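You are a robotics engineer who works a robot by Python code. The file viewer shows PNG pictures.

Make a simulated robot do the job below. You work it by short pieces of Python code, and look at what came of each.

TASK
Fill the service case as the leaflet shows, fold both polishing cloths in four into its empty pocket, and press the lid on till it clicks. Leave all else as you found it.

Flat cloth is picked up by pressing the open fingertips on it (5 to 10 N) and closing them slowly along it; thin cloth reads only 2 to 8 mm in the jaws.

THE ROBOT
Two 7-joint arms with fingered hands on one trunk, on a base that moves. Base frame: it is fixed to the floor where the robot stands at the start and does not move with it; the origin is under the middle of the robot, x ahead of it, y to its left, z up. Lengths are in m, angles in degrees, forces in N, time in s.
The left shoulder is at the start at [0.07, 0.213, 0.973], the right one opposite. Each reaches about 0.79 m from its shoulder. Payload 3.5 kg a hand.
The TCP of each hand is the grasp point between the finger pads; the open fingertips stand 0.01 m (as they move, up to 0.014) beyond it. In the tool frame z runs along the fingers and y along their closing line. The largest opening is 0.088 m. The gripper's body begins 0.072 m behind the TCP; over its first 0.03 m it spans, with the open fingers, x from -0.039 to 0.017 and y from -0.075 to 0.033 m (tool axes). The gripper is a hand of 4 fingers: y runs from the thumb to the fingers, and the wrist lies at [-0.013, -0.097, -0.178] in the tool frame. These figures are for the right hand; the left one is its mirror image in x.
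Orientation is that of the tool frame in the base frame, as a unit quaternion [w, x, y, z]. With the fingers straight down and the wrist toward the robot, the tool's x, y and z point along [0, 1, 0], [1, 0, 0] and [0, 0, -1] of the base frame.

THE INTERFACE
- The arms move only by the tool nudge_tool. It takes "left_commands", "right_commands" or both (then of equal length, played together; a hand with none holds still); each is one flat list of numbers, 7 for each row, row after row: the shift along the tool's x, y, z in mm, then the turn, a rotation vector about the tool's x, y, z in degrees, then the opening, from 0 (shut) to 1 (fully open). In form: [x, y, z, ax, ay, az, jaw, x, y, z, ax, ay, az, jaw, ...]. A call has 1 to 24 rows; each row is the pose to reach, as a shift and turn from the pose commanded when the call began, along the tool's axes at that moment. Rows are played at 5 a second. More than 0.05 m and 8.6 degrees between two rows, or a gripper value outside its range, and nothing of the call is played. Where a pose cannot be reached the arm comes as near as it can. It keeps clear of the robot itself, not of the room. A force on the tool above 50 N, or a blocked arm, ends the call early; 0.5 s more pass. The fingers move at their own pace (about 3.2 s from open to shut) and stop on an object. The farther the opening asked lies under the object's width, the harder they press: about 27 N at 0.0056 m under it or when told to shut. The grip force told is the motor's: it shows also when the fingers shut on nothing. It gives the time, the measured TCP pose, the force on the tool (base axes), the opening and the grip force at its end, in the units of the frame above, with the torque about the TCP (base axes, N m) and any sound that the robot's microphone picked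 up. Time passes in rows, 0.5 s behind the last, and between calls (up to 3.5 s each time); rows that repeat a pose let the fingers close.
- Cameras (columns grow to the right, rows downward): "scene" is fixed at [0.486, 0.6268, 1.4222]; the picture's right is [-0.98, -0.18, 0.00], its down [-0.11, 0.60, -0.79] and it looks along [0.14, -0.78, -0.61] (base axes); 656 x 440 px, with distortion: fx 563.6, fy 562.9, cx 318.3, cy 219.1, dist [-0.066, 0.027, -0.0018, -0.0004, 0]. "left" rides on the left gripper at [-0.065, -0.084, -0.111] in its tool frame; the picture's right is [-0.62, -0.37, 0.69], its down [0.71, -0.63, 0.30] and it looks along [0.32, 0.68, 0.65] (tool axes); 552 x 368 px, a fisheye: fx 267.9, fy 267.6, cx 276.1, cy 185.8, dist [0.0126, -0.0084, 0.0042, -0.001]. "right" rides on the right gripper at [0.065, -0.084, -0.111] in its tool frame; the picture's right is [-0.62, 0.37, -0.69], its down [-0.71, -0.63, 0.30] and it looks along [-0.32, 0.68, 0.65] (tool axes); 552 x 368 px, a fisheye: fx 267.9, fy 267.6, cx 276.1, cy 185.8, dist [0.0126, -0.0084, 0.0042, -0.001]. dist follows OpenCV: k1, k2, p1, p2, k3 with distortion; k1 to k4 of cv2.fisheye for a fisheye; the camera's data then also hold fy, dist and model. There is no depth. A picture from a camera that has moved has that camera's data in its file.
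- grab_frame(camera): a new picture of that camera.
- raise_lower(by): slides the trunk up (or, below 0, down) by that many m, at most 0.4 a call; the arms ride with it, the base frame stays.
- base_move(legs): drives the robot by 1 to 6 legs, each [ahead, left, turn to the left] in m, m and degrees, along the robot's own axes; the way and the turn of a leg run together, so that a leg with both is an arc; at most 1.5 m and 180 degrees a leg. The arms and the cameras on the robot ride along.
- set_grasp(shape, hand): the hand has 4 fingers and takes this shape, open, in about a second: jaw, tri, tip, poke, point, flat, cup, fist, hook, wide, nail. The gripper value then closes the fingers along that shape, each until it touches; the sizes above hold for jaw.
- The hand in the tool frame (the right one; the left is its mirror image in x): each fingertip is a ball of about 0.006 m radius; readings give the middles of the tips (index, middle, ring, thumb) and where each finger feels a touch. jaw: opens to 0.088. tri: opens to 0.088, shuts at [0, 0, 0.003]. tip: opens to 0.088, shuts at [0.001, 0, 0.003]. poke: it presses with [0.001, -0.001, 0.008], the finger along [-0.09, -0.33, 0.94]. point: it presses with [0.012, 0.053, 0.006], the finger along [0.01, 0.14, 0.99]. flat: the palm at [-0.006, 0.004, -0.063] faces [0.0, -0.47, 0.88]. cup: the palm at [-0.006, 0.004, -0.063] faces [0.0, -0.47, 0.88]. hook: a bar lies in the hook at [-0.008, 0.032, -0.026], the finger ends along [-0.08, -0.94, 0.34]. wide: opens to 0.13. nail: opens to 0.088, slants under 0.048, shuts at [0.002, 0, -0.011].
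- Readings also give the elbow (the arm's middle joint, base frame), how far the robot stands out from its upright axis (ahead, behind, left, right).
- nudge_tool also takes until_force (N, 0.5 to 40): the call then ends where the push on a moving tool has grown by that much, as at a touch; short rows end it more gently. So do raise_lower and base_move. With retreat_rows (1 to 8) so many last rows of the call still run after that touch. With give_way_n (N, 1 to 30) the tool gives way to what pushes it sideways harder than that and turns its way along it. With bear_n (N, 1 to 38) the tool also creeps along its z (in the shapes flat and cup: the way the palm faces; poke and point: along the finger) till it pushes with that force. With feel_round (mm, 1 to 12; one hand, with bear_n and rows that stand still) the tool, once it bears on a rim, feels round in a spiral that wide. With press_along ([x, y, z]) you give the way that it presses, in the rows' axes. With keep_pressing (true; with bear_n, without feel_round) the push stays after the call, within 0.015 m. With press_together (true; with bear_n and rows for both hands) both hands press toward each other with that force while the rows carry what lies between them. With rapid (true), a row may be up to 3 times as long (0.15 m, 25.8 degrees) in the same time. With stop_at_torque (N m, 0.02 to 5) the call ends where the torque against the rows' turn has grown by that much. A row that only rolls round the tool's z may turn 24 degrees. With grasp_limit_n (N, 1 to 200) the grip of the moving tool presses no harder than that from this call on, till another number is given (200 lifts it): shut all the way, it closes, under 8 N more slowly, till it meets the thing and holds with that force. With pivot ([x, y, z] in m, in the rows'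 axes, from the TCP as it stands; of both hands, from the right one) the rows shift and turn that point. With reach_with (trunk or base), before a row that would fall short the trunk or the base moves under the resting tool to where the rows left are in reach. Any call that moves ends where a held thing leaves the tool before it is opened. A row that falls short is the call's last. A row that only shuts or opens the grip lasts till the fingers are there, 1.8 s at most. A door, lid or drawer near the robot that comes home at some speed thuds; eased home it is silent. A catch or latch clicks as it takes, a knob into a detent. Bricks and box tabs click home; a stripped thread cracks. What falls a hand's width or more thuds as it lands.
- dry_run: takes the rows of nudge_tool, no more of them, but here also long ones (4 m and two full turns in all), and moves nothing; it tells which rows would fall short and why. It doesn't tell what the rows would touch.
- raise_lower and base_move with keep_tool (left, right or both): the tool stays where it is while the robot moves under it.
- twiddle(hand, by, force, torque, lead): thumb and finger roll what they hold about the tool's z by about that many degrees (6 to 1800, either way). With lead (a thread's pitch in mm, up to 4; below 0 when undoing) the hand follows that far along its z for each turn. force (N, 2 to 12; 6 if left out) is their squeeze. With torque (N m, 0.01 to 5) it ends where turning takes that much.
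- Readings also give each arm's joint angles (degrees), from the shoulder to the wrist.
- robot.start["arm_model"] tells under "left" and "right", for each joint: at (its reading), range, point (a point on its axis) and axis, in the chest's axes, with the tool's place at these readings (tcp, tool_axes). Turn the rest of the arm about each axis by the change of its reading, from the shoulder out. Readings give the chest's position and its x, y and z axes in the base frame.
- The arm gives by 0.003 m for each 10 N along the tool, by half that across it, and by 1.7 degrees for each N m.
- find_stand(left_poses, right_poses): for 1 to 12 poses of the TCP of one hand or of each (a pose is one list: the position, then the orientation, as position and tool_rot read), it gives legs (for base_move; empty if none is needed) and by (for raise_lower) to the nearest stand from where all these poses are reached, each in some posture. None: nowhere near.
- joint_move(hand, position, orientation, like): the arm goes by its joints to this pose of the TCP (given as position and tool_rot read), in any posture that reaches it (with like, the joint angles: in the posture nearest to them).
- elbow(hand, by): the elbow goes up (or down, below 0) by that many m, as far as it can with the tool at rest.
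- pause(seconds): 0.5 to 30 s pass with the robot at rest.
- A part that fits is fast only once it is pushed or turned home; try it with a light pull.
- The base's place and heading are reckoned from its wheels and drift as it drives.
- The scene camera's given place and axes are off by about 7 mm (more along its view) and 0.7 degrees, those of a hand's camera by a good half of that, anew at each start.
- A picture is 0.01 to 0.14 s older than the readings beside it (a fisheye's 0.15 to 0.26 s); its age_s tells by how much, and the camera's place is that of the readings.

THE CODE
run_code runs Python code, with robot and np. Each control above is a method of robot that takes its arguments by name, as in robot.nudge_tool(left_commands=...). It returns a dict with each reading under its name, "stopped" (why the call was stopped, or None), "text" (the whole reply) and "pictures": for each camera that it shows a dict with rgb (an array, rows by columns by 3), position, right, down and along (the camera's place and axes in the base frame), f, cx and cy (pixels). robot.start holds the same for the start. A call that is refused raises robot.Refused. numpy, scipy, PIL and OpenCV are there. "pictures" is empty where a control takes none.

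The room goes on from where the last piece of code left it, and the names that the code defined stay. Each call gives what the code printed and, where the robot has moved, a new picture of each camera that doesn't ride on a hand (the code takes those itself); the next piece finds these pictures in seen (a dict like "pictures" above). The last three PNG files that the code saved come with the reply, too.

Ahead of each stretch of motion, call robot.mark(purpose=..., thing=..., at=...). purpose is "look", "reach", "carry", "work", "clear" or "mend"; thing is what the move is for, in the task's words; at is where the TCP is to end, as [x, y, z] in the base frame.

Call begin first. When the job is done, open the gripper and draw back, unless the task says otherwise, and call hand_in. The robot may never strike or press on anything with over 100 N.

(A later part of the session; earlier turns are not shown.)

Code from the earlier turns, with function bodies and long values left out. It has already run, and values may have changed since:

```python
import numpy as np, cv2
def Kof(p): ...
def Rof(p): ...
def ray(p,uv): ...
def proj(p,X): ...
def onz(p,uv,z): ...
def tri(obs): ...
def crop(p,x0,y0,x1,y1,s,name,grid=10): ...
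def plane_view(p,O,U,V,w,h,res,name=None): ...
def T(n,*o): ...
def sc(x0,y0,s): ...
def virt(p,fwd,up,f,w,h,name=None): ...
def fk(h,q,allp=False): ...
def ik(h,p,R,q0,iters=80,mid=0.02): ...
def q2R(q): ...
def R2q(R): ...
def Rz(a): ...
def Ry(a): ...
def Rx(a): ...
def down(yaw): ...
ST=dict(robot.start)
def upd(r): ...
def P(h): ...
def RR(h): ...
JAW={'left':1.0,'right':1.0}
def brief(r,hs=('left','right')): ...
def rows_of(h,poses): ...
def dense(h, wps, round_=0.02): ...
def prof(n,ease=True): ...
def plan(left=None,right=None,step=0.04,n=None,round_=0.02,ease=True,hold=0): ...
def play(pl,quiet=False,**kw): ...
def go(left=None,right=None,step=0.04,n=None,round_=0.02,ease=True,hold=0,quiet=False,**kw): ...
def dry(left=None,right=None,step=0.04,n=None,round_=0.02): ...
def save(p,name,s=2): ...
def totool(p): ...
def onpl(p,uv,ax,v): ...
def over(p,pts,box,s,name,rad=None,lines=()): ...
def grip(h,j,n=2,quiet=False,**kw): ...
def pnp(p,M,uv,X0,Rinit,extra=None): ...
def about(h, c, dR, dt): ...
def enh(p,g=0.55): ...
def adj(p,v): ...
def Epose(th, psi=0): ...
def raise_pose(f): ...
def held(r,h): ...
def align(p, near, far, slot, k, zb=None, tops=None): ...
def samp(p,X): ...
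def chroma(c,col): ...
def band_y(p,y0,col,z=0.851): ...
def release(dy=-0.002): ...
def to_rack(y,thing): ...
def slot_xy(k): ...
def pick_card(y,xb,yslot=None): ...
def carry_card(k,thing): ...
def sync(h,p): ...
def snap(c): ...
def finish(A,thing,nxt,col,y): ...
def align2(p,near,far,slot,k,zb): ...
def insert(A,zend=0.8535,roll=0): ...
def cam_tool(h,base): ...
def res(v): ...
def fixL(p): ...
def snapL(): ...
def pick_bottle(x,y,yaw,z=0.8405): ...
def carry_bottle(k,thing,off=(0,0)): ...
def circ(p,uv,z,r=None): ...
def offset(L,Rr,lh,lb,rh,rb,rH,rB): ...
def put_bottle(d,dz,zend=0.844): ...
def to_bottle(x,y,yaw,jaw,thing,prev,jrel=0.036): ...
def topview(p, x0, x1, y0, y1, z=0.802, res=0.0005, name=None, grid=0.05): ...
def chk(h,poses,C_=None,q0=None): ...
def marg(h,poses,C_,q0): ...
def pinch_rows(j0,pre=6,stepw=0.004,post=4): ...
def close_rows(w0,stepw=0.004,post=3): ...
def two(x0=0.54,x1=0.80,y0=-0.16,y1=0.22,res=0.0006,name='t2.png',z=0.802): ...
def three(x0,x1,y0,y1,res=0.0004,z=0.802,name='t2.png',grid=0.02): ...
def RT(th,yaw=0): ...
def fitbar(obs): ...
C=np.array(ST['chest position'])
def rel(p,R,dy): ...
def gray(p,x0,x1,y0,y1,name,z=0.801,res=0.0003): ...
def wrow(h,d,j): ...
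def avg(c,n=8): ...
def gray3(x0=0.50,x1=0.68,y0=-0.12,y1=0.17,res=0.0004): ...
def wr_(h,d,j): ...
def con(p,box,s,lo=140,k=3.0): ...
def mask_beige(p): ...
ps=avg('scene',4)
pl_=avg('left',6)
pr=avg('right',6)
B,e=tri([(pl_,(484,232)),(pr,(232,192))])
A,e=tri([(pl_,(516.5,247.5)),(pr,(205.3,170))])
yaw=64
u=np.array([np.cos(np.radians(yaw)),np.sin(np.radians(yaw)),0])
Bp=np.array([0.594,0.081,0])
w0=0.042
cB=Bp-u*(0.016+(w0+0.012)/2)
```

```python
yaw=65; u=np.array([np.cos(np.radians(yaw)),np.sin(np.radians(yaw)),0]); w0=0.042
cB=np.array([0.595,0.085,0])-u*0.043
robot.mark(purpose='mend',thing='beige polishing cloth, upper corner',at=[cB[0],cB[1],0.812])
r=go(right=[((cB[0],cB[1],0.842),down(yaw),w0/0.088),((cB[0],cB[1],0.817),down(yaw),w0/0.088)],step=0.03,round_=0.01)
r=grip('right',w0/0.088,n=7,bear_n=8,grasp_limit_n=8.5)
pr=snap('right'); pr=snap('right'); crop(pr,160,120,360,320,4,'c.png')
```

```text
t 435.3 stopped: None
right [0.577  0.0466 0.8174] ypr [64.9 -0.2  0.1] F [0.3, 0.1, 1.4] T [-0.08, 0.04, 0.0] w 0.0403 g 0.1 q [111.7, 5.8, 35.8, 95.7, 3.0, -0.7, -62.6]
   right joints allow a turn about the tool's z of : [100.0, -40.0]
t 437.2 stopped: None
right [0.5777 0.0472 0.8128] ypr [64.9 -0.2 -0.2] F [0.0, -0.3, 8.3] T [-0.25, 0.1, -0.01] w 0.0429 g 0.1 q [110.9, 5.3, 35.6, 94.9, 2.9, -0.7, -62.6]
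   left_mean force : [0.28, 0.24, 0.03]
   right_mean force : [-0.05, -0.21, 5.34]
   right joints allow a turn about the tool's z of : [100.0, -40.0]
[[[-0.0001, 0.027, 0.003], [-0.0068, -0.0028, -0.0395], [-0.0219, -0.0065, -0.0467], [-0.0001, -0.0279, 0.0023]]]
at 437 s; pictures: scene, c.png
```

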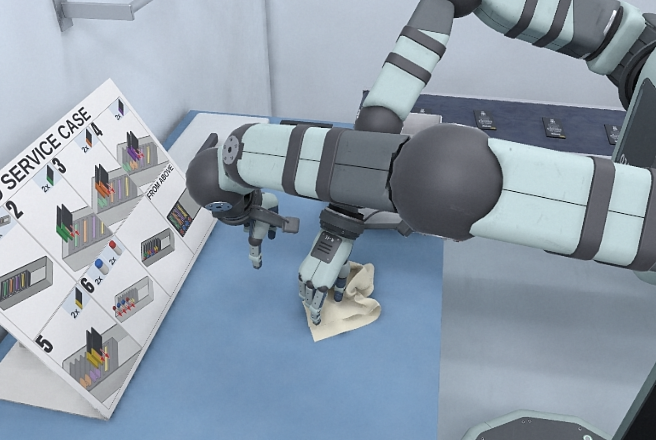

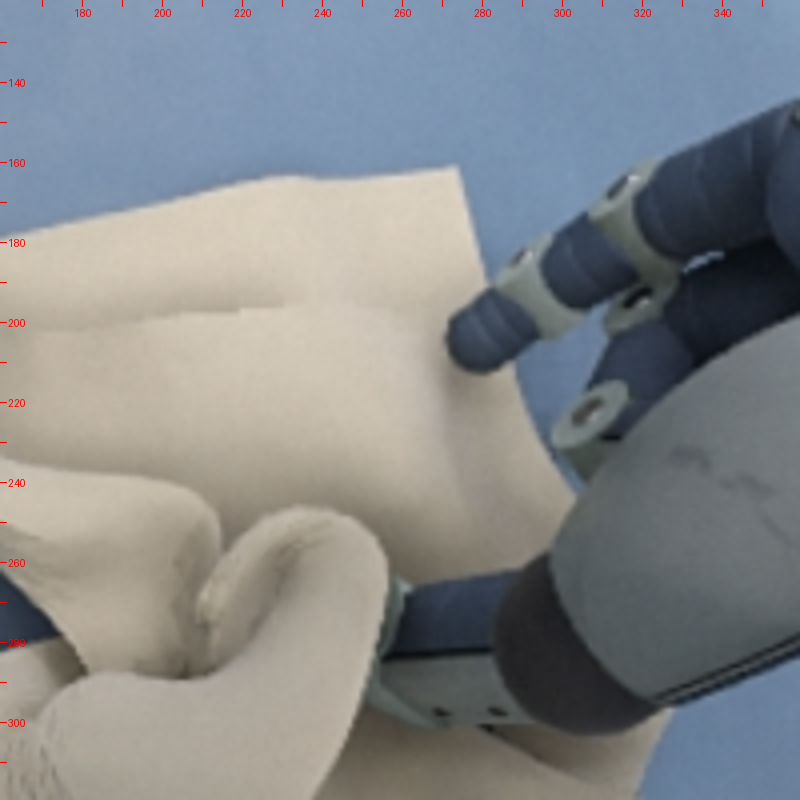

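```python
r=upd(robot.nudge_tool(right_commands=close_rows(w0),bear_n=8,grasp_limit_n=8.5)); JAW['right']=0.0; brief(r,('right',))
p=P('right')
r=go(right=[(p+np.array([0,0,0.025]),None,0.0),(p+np.array([-0.005,-0.015,0.045]),down(55),0.0)],step=0.015,hold=1)
ps=snap('scene'); pl_=snap('left'); pr=snap('right'); ps=snap('scene'); pl_=snap('left'); pr=snap('right')
crop(ps,270,240,420,360,6,'a.png'); save(pl_,'b.png'); save(pr,'c.png')
```

```text
t 440.1 stopped: None
right [0.5774 0.0466 0.8109] ypr [64.9 -0.2 -0. ] F [-0.8, -1.0, 7.6] T [-0.12, 0.03, -0.02] w 0.0126 g 8.6 q [110.6, 5.5, 35.4, 94.8, 2.5, -0.5, -62.9]
   left_mean force : [0.31, 0.27, 0.02]
   right_mean force : [-0.75, -0.93, 7.43]
   right joints allow a turn about the tool's z of : [100.0, -40.0]
t 442.2 stopped: None
right [0.5722 0.0316 0.8538] ypr [55.   0.2  0.1] F [-0.1, 0.1, 1.1] T [-0.08, 0.01, -0.02] w 0.0122 g 8.6 q [118.9, 8.5, 37.4, 104.0, 8.4, 4.8, -51.7]
   right joints allow a turn about the tool's z of : [90.0, -80.0]
at 442 s; pictures: scene, a.png, b.png, c.png
```

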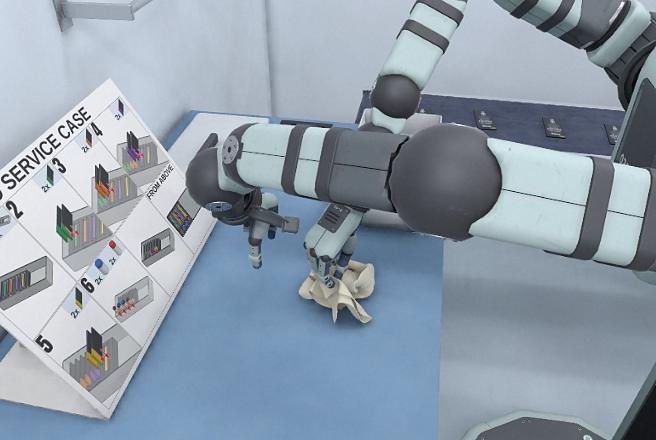

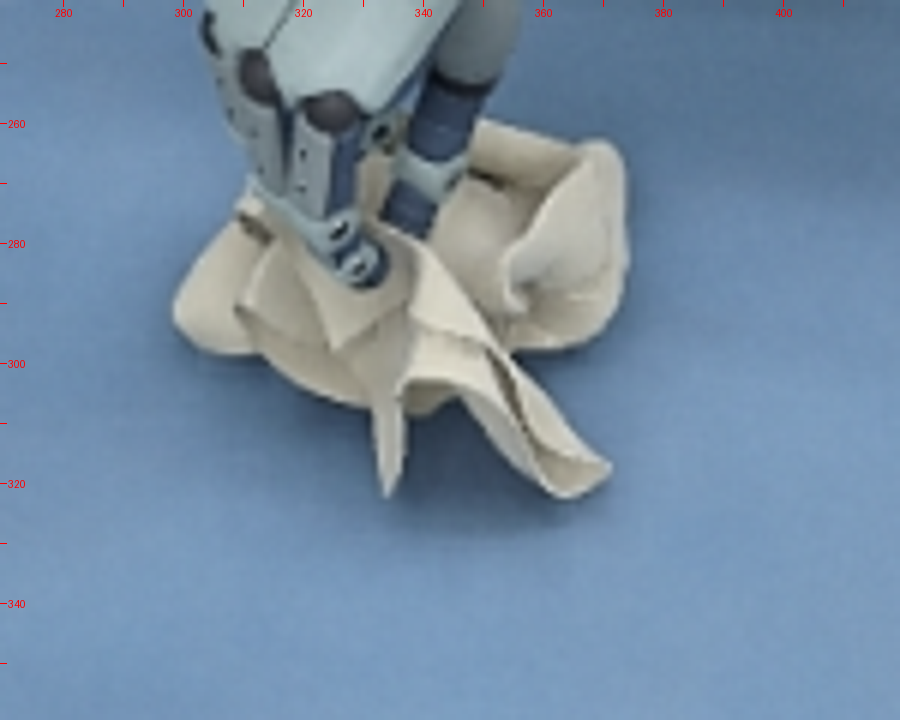

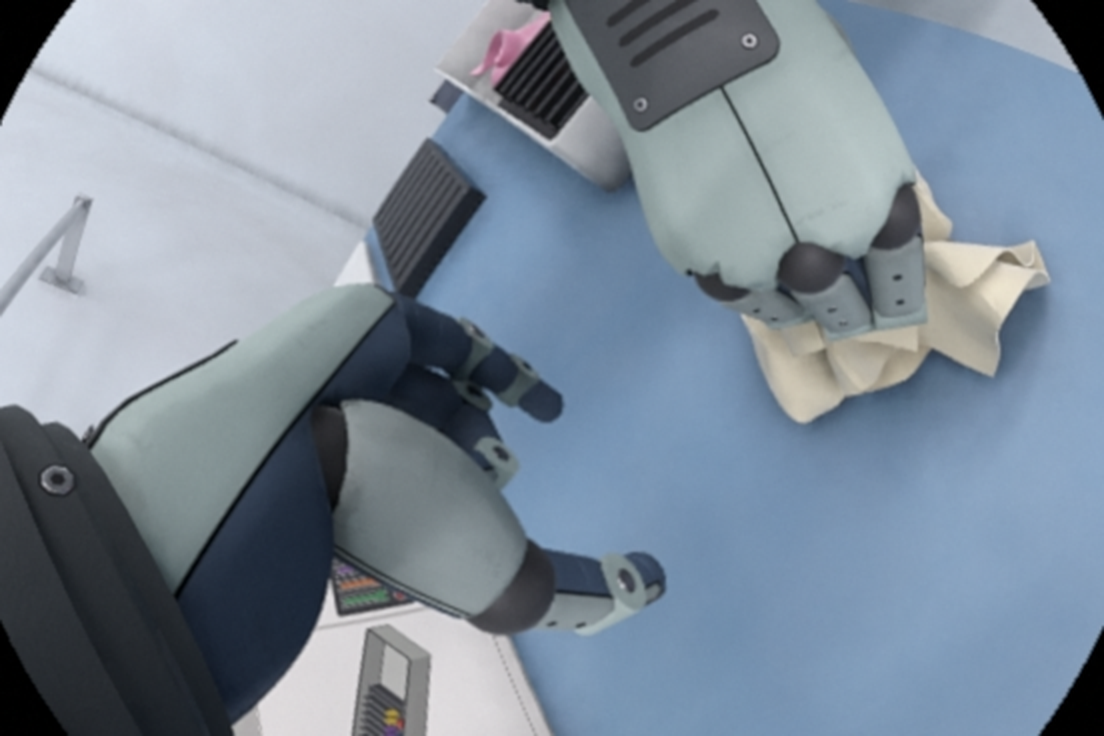

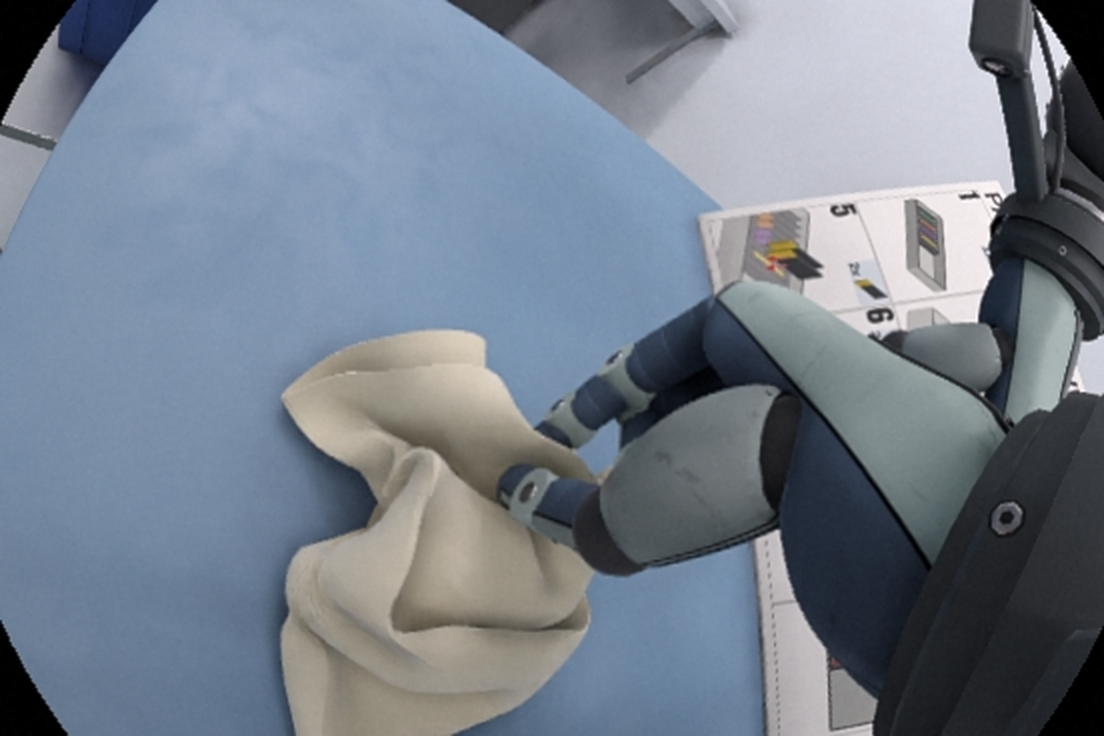

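```python
ps=avg('scene',6); pl_=avg('left',6); pr=avg('right',6)
crop(ps,305,270,385,330,11,'a.png'); crop(pl_,440,100,535,205,8,'b.png'); crop(pr,130,150,300,270,6,'c.png')
```

```text
scene frame diff 1.1520740946045824
left frame diff 7.160391724427641
right frame diff 5.859552221172023
at 442 s; pictures: a.png, b.png, c.png
```

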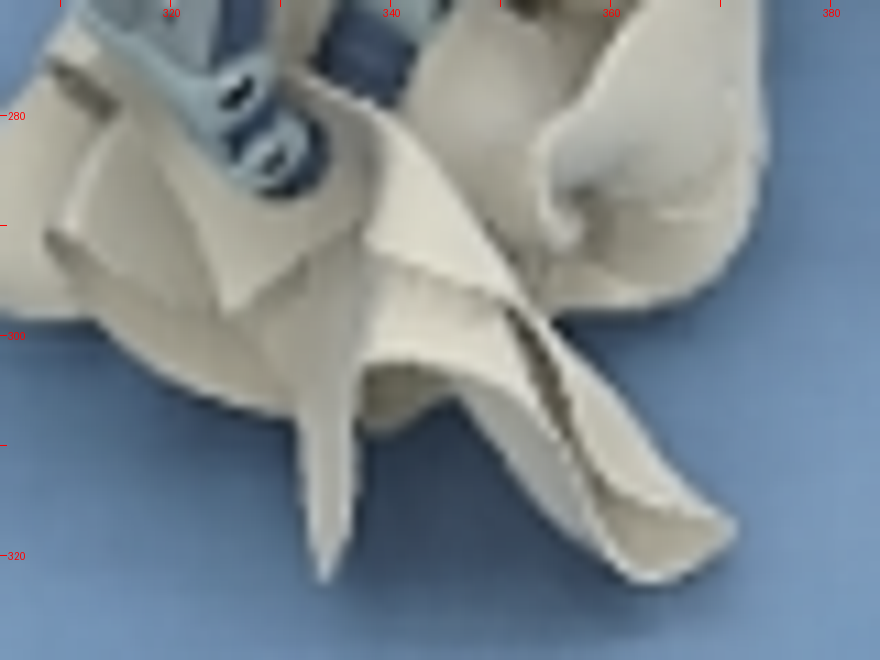

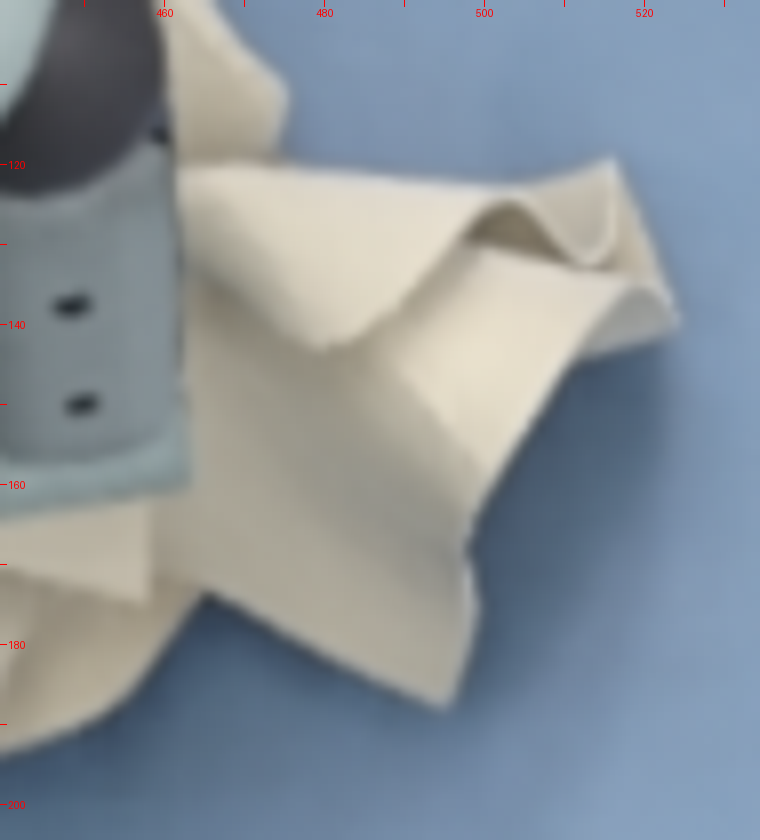

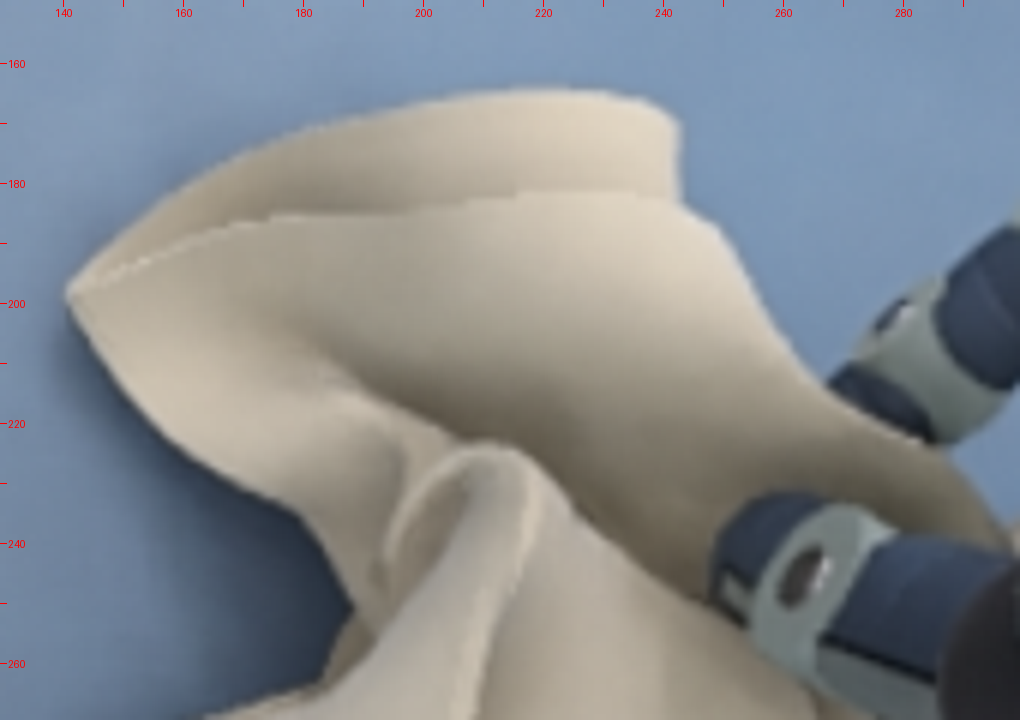

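```python
def scfix(p,d=(0,-0.005,0)):
    q=dict(p); q['position']=np.array(p['position'])+np.array(d); return q
S=scfix(ps)
for k,(s,l) in {'A':((334,322.3),(495.5,188)),'B':((325.3,298),(458,174.7)),'ridgeEnd':((337,303),(500,160)),'M1':((363,322.5),(524.5,139.5)),'M2':((371.5,317.5),(516,119)),'topridge':((337.5,290.5),(480,143))}.items():
    X,e=tri([(S,s),(pl_,l)]); print(k,X.round(4),e,proj(pr,X).round(1))
X,e=tri([(pl_,(516,119)),(pr,(140.5,198.5))]); print(X,e)
print(pl_['position'],pr['position'])
```

```text
A [0.5638 0.0668 0.7992] [array([-0.7,  0.3]), array([ 0.2, -1.6])] [[207.8 198.5]]
B [0.5799 0.0451 0.8256] [array([-0.2,  0.1]), array([ 0.1, -0.6])] [[247.1 222.8]]
ridgeEnd [0.5593 0.0673 0.8417] [array([-0.2,  0.1]), array([ 0. , -0.5])] [[236.2 177.8]]
M1 [0.5212 0.0662 0.8064] [array([-0.5,  0.4]), array([-0.1, -1.3])] [[157.5 183.1]]
M2 [0.5096 0.0517 0.8043] [array([-0.1,  0.1]), array([-0. , -0.3])] [[137.1 201.6]]
topridge [0.5612 0.0534 0.8523] [array([-0.3,  0.2]), array([-0.1, -1. ])] [[249.7 194.7]]
[0.5111 0.0529 0.8071] [array([ 0.4, -0.1]), array([0.3, 0.6])]
[0.6171 0.1065 1.0075] [0.4705 0.0001 0.9646]
at 442 s; pictures: none, as the robot has not moved
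```

```python
def RL(lean,psi,fw=0): return Rz(psi)@Ry(-fw)@Rx(-lean)@down(0)
q0=ST['left_joint angles']
for psi in (0,15,30,45):
  for lean in (45,60,75):
    R1=RL(lean,psi); zt=R1[:,2]; p=np.array([0.545,0.045,0.89])
    from scipy.spatial.transform import Rotation as Rot, Slerp
    sl=Slerp([0,1],Rot.from_matrix([RR('left'),R1]))
    poses=[(P('left')*(1-t)+t*(p-0.08*zt)+np.array([0,0.08*np.sin(np.pi*t),0]),sl(t).as_matrix()) for t in np.linspace(0.1,1,10)]+[(p,R1)]
    print(psi,lean,marg('left',poses,C,q0))
```

```text
0 45 (np.float64(13.8), (9, 3), 17)
0 60 (np.float64(18.2), (9, 3), 17)
0 75 (np.float64(26.4), (9, 3), 17)
15 45 (np.float64(4.1), (9, 3), 18)
15 60 (np.float64(6.2), (9, 3), 19)
15 75 (np.float64(13.7), (9, 3), 19)
30 45 (np.float64(-22.7), (9, 3), 8)
30 60 (np.float64(-24.8), (9, 3), 20)
30 75 (np.float64(4.9), (9, 3), 21)
45 45 (np.float64(-22.5), (9, 3), -17)
45 60 (np.float64(-37.1), (9, 3), -8)
45 75 (np.float64(1.7), (9, 3), 21)
at 442 s; pictures: none, as the robot has not moved
```

```python
RLg=RL(65,10); zt=RLg[:,2]
pre=np.array([0.607,0.052,0.885])-0.075*zt; print(pre)
robot.mark(purpose='mend',thing='beige polishing cloth, lower corner',at=list(map(float,pre)))
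sl=Slerp([0,1],Rot.from_matrix([RR('left'),RLg]))
L=[((0.68,0.10,0.915),sl(0.3).as_matrix(),0.5),((0.64,0.15,0.925),sl(0.7).as_matrix(),0.4),(pre,RLg,0.33)]
R_=[((0.572,0.028,0.895),down(58),0.0),((0.585,0.022,0.925),down(62),0.0),((0.622,0.02,0.93),down(65),0.0)]
pl=plan(left=L,right=R_,step=0.04)
print(len(pl['left']), marg('left',[(p,R) for p,R,j in pl['left']],C,ST['left_joint angles']), marg('right',[(p,R) for p,R,j in pl['right']],C,ST['right_joint angles']))
for a,b in zip(pl['left'],pl['right']): print(np.round(a[0],3),np.round(b[0],3),round(np.linalg.norm(a[0]-b[0]),3))
```

```text
[0.5952 0.1189 0.9167]
19 (np.float64(25.6), (18, 3), 9) (np.float64(37.5), (0, 1), 14)
[0.675 0.031 0.899] [0.572 0.031 0.857] 0.112
[0.676 0.043 0.902] [0.572 0.03  0.862] 0.112
[0.677 0.058 0.905] [0.572 0.03  0.869] 0.115
[0.678 0.073 0.908] [0.572 0.029 0.875] 0.119
[0.679 0.087 0.912] [0.572 0.029 0.881] 0.126
[0.679 0.1   0.915] [0.572 0.028 0.888] 0.131
[0.674 0.108 0.917] [0.573 0.028 0.894] 0.13
[0.668 0.115 0.918] [0.575 0.027 0.9  ] 0.13
[0.662 0.122 0.919] [0.577 0.026 0.906] 0.13
[0.656 0.13  0.921] [0.579 0.025 0.912] 0.13
[0.651 0.137 0.922] [0.583 0.024 0.917] 0.132
[0.645 0.144 0.924] [0.586 0.023 0.921] 0.135
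[0.638 0.148 0.925] [0.591 0.022 0.924] 0.135
[0.63  0.143 0.923] [0.596 0.021 0.926] 0.126
[0.621 0.137 0.922] [0.603 0.021 0.927] 0.118
[0.613 0.131 0.92 ] [0.609 0.021 0.928] 0.111
[0.604 0.125 0.918] [0.615 0.02  0.929] 0.106
[0.598 0.121 0.917] [0.62 0.02 0.93] 0.104
[0.595 0.119 0.917] [0.622 0.02  0.93 ] 0.103
at 442 s; pictures: none, as the robot has not moved
```

```python
pl=plan(left=L,right=R_,step=0.045,hold=1)
r=play(pl)
ps=snap('scene'); pl_=snap('left'); pr=snap('right'); ps=avg('scene',4); pl_=avg('left',4); pr=avg('right',4)
crop(ps,230,170,410,330,5,'a.png'); save(pl_,'b.png'); save(pr,'c.png')
```

```text
t 447.1 stopped: None
left [0.5941 0.1193 0.9167] ypr [  4.2  -8.9 -64.9] F [0.0, 0.7, 0.3] T [0.01, 0.03, -0.05] w 0.0292 g 0.1 q [66.1, 66.8, 88.4, 119.9, -0.8, 15.8, -31.3]
right [0.6226 0.0209 0.9297] ypr [65.  -0.1 -0. ] F [-0.1, -0.1, 0.9] T [-0.05, -0.01, -0.02] w 0.0122 g 8.6 q [124.6, 10.3, 37.1, 91.1, 5.2, -18.7, -59.7]
   left joints allow a turn about the tool's z of : [200.0, -230.0]
   right joints allow a turn about the tool's z of : [100.0, -90.0]
scene frame diff 1.1471036585365855
left frame diff 4.885134425540853
right frame diff 3.896174648183155
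at 447 s; pictures: scene, a.png, b.png, c.png
```

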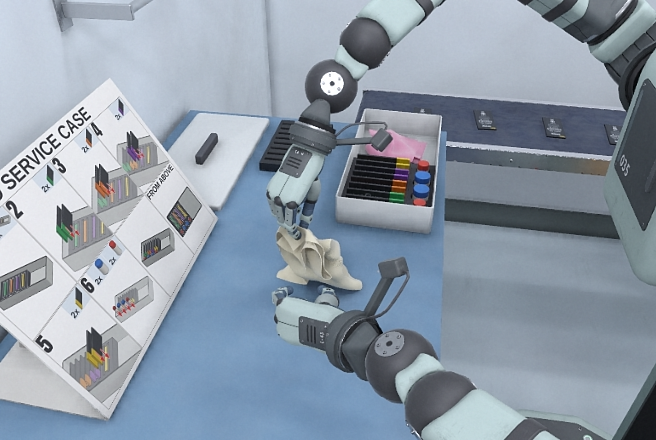

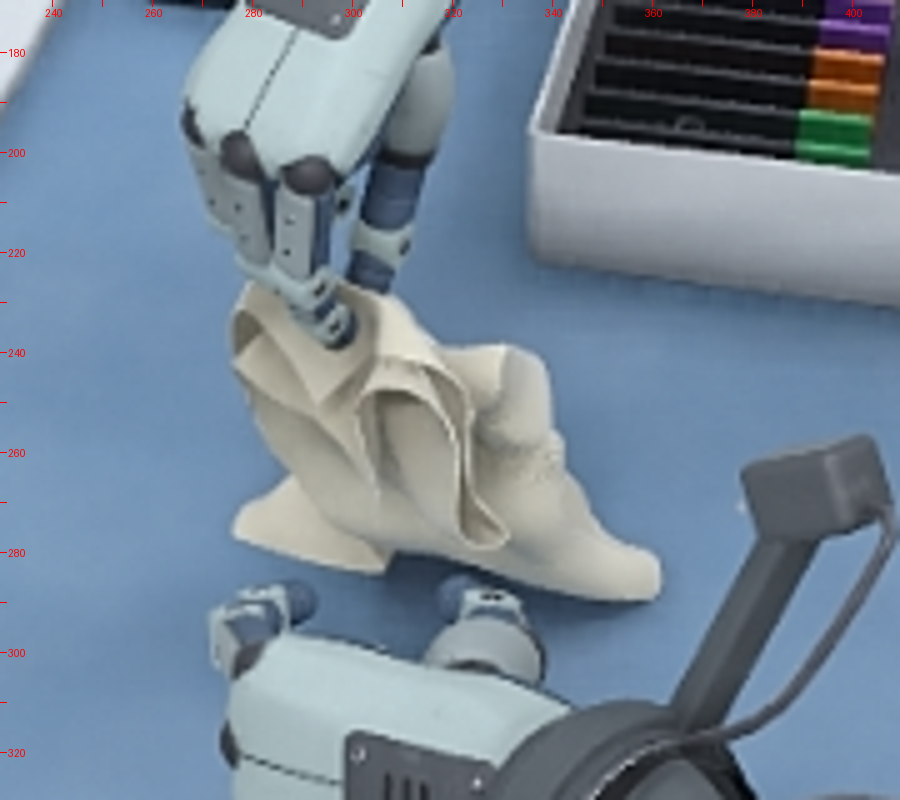

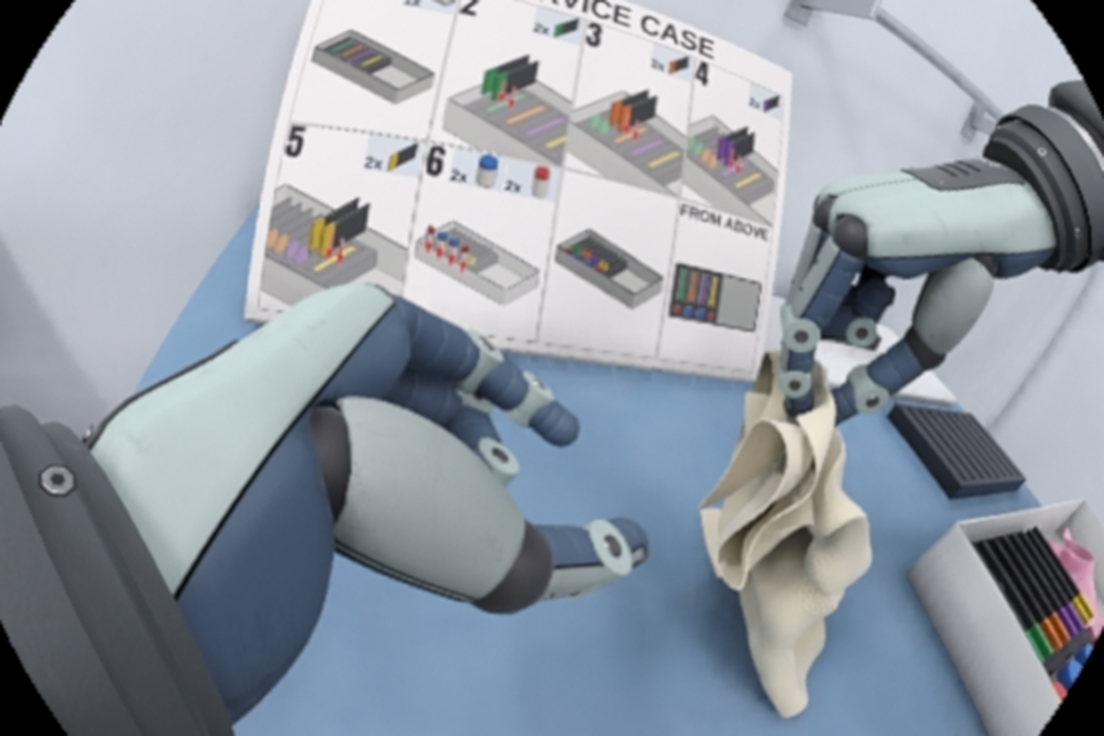

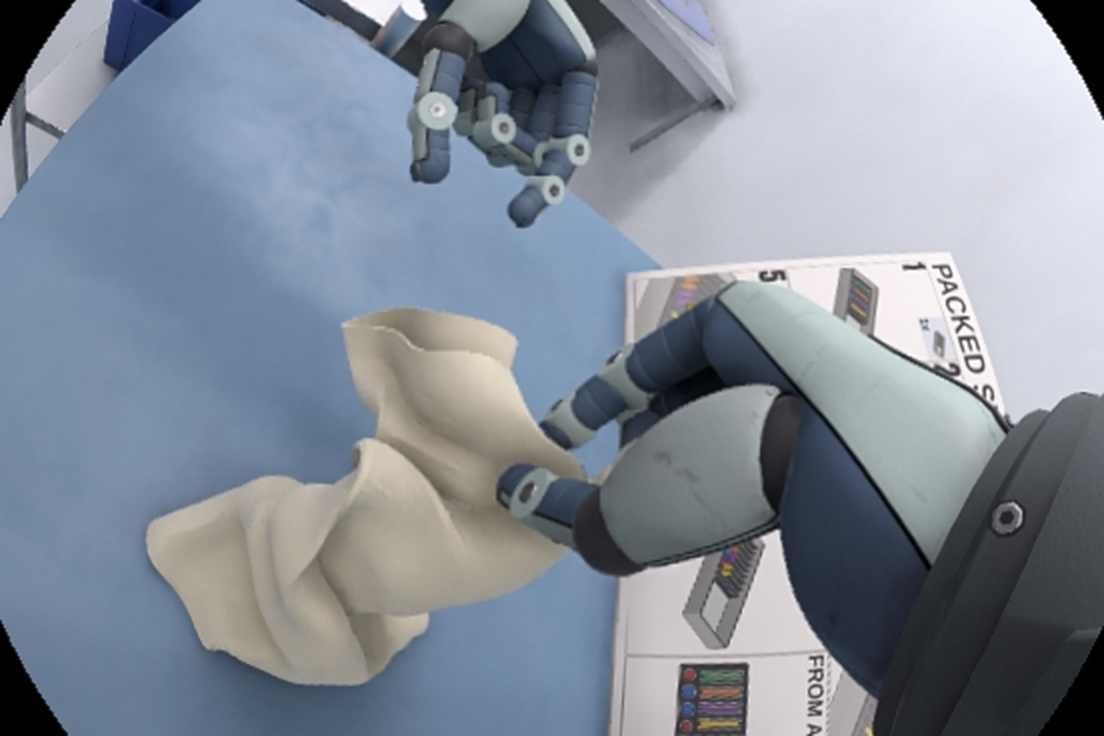

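```python
ps=avg('scene',8); pl_=avg('left',8); pr=avg('right',8)
crop(ps,265,215,370,300,9,'a.png'); crop(pl_,335,165,450,365,5,'b.png'); crop(pr,60,140,310,350,4,'c.png')
```

```text
scene frame diff 1.1488313008130082
left frame diff 16.490384110480992
right frame diff 13.628897224847721
at 447 s; pictures: a.png, b.png, c.png
```

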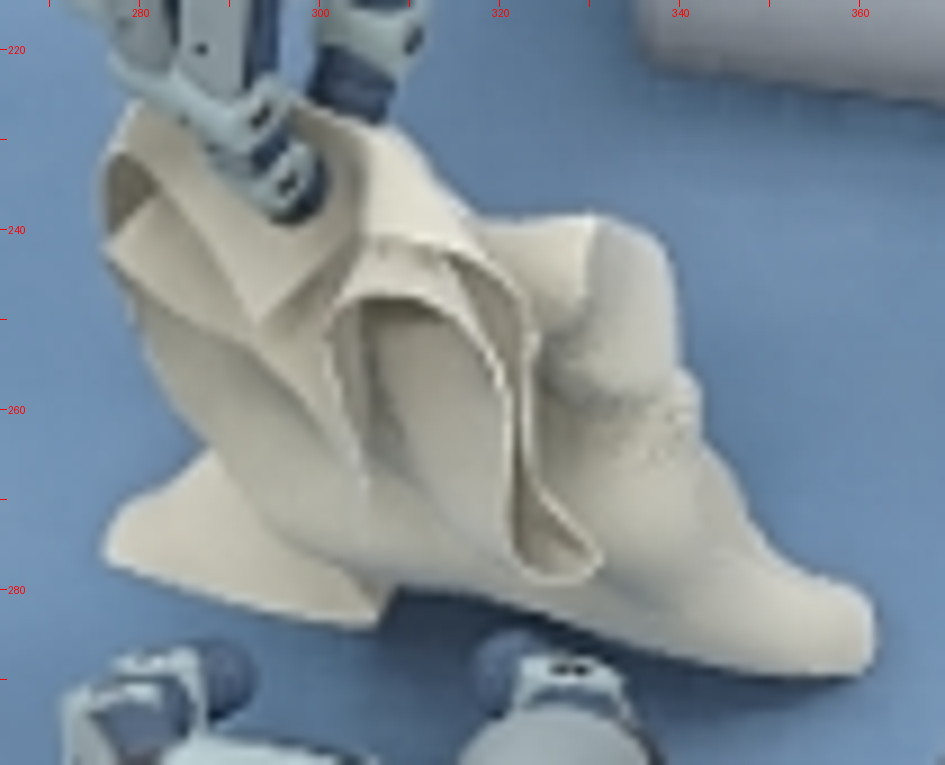

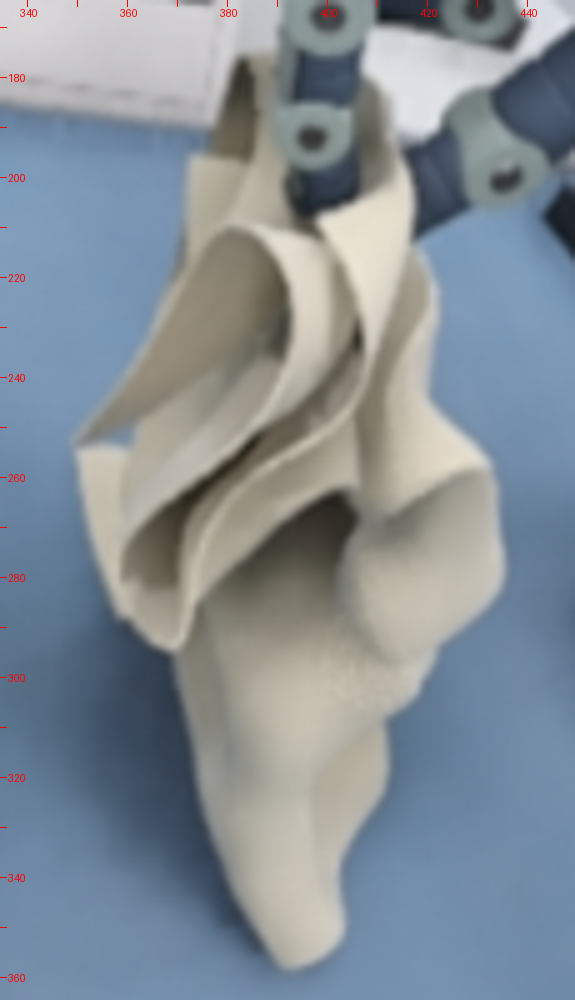

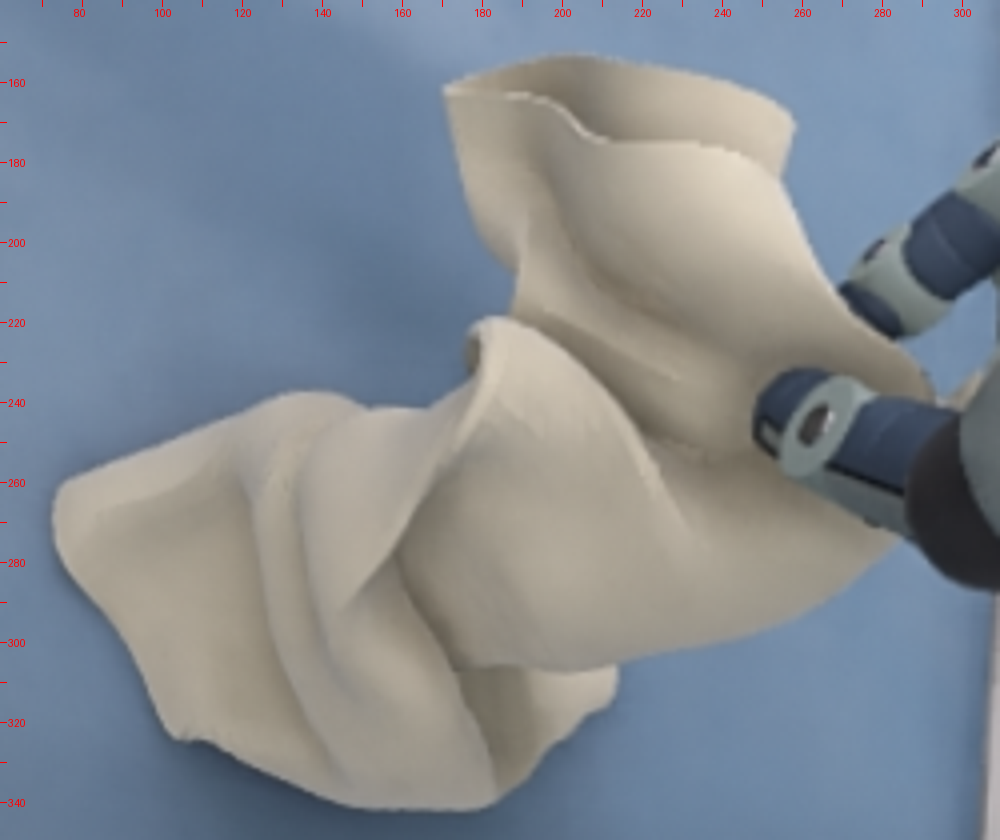

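```python
# calibrate scene offset on the left fingertips
ft=np.array(ST['left_fingertips']); W=P('left')+ft@RR('left').T
print('proj raw',proj(ps,W[[0,3]]).round(1),'proj fix',proj(scfix(ps),W[[0,3]]).round(1),' seen ~ (289,290),(321,289)')
print('left cam',proj(pl_,W[[0,3]]).round(1), 'right cam',proj(pr,W[[0,3]]).round(1))
S=scfix(ps)
for k,(s,l) in {'A':((305.3,270),(349.5,253.5)),'edge':((301,252),(371,219)),'ridgeEnd':((307,247.3),(383,210)),'M1':((323,278),(359,277)),'M2':((331,276),(370,294)),'far':((276,242),(372.5,196))}.items():
    X,e=tri([(S,s),(pl_,l)]); print(k,X.round(4),e,proj(pr,X).round(1))
```

```text
proj raw [[289.9 283.9]
 [322.3 284.2]] proj fix [[289.1 286.6]
 [321.6 286.9]]  seen ~ (289,290),(321,289)
left cam [[281.  215.3]
 [311.6 271. ]] right cam [[258.7 112. ]
 [213.7  90. ]]
A [0.6062 0.0569 0.8871] [array([0. , 0.7]), array([ 1. , -0.8])] [[214.3 189.7]]
edge [0.6128 0.0518 0.9166] [array([ 0.1, -0.3]), array([-0.4,  0.2])] [[246.  187.2]]
ridgeEnd [0.6024 0.0596 0.9343] [array([ 0.3, -0.9]), array([-1.8,  0.7])] [[252.6 159.5]]
M1 [0.5799 0.0668 0.8908] [array([-0.2, -2.1]), array([-3.4,  2.8])] [[187.9 160.5]]
M2 [0.5705 0.0548 0.8827] [array([-0.1, -0.9]), array([-1.4,  1.2])] [[166.5 174.1]]
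far [0.6559 0.0188 0.9033] [array([ 0.5, -1.6]), array([-2.3,  1. ])] [[276.3 256.2]]
at 447 s; pictures: none, as the robot has not moved
```

```python
S=scfix(ps,(0,-0.009,0))
for k,(s,l) in {'A':((305.3,270),(349.5,253.5)),'edge':((301,252),(371,219)),'M1':((323,278),(359,277))}.items():
    X,e=tri([(S,s),(pl_,l)]); print(k,X.round(4),e)
gA=np.array([0.615,0.045,0.899])
robot.mark(purpose='mend',thing='beige polishing cloth, lower corner',at=list(map(float,gA)))
r=go(left=[(gA-0.04*zt,RLg,0.3),(gA,RLg,0.3)],step=0.016,hold=1)
ps=snap('scene'); pl_=snap('left'); pr=snap('right'); ps=avg('scene',4); pl_=avg('left',4); pr=avg('right',4)
crop(ps,265,215,370,300,8,'a.png'); crop(pl_,230,150,400,330,5,'b.png'); crop(pr,130,110,320,270,5,'c.png')
```

```text
A [0.6052 0.0576 0.8898] [array([0.1, 1.6]), array([ 2.3, -1.9])]
edge [0.6124 0.0512 0.9179] [array([-0.2,  0.7]), array([ 1.2, -0.6])]
M1 [0.5789 0.0678 0.8939] [array([-0.1, -1.2]), array([-1.9,  1.6])]
t 449.4 stopped: None
left [0.6145 0.0454 0.8986] ypr [  4.4  -8.9 -64.7] F [-0.1, 0.8, 0.3] T [0.01, 0.03, -0.04] w 0.0259 g 0.0 q [63.6, 51.8, 89.3, 113.6, -2.0, 24.5, -33.1]
   left joints allow a turn about the tool's z of : [220.0, -230.0]
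scene frame diff 1.151897403917221
left frame diff 10.450163109115731
right frame diff 9.931284131484983
at 449 s; pictures: scene, a.png, b.png, c.png
```

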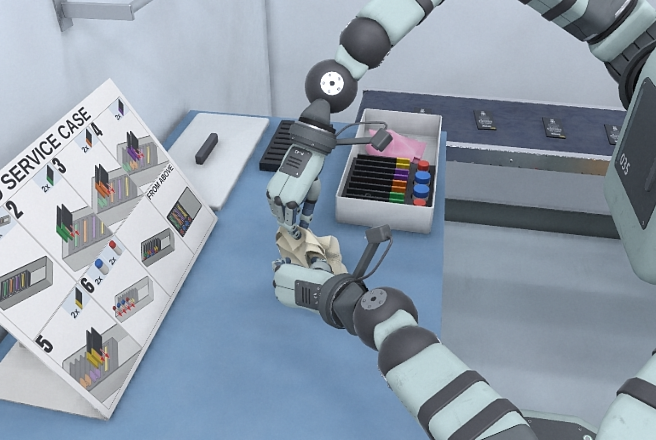

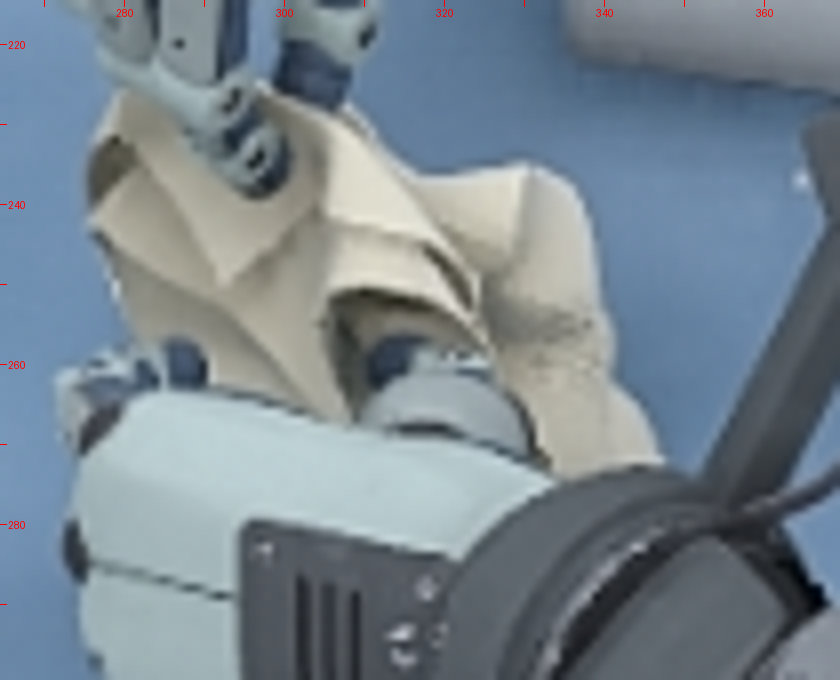

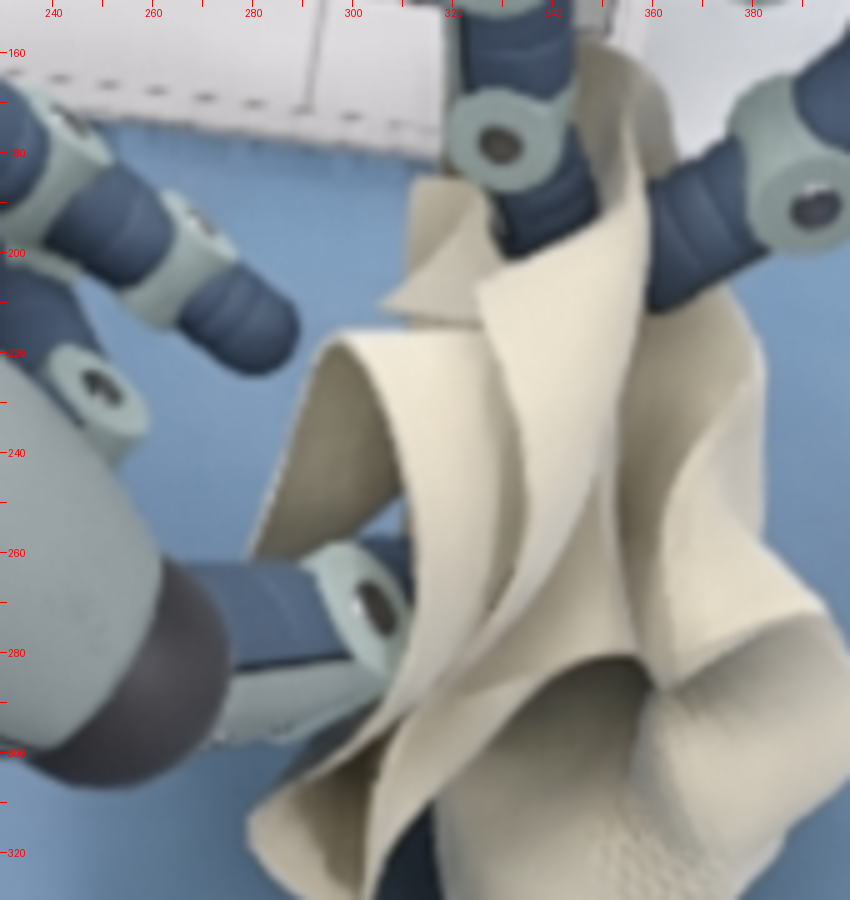

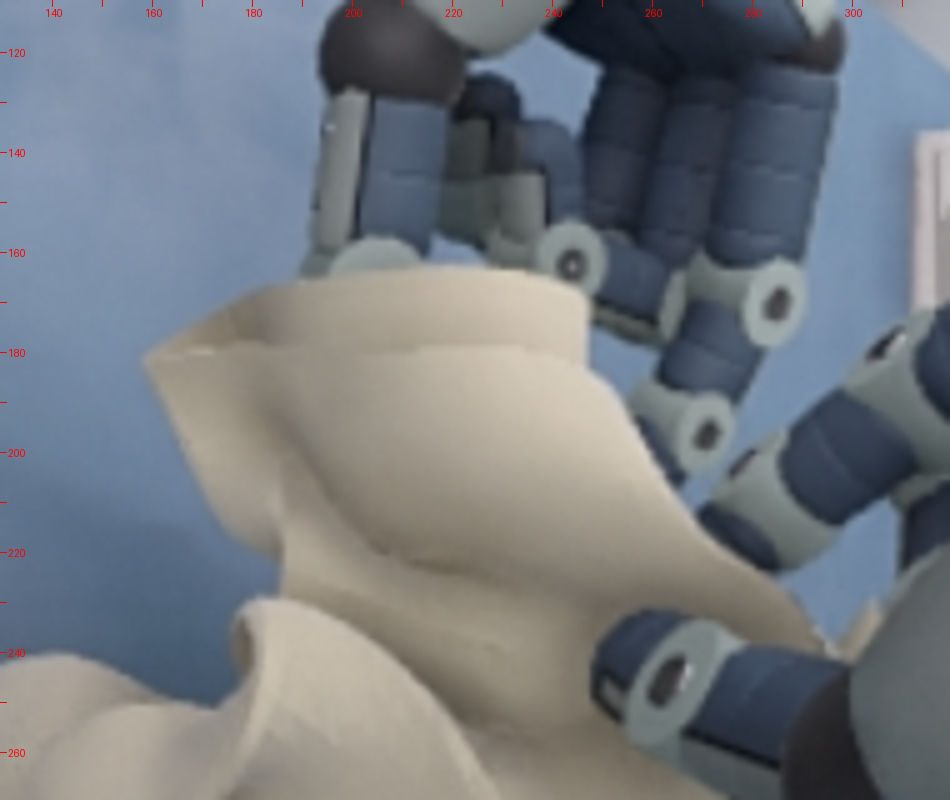

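```python
r=go(left=[(gA+np.array([-0.002,-0.001,0.004]),RLg,0.16)],n=2,quiet=True,grasp_limit_n=8.5)
r=grip('left',0.0,n=3,grasp_limit_n=8.5)
ps=snap('scene'); pl_=snap('left'); pr=snap('right'); ps=avg('scene',4); pl_=avg('left',4); pr=avg('right',4)
crop(ps,265,215,370,300,8,'a.png'); crop(pl_,230,150,400,330,5,'b.png')
```

```text
t 451.9 stopped: None
left [0.6129 0.0449 0.9039] ypr [  4.2  -8.8 -64.8] F [0.0, 0.7, 0.3] T [0.01, 0.03, -0.04] w 0.0 g 8.5 q [64.3, 52.1, 89.5, 114.5, -1.4, 25.1, -32.5]
   left_mean force : [0.04, 0.71, 0.31]
   right_mean force : [-0.14, -0.07, 1.02]
   left joints allow a turn about the tool's z of : [220.0, -230.0]
[[[-0.002, -0.0004, 0.0034], [0.0075, -0.003, -0.0446], [0.0205, -0.0061, -0.05], [-0.0002, -0.007, 0.0027]]]
scene frame diff 1.1516421840354767
left frame diff 5.026302575614367
right frame diff 8.422288516068052
at 452 s; pictures: scene, a.png, b.png
```

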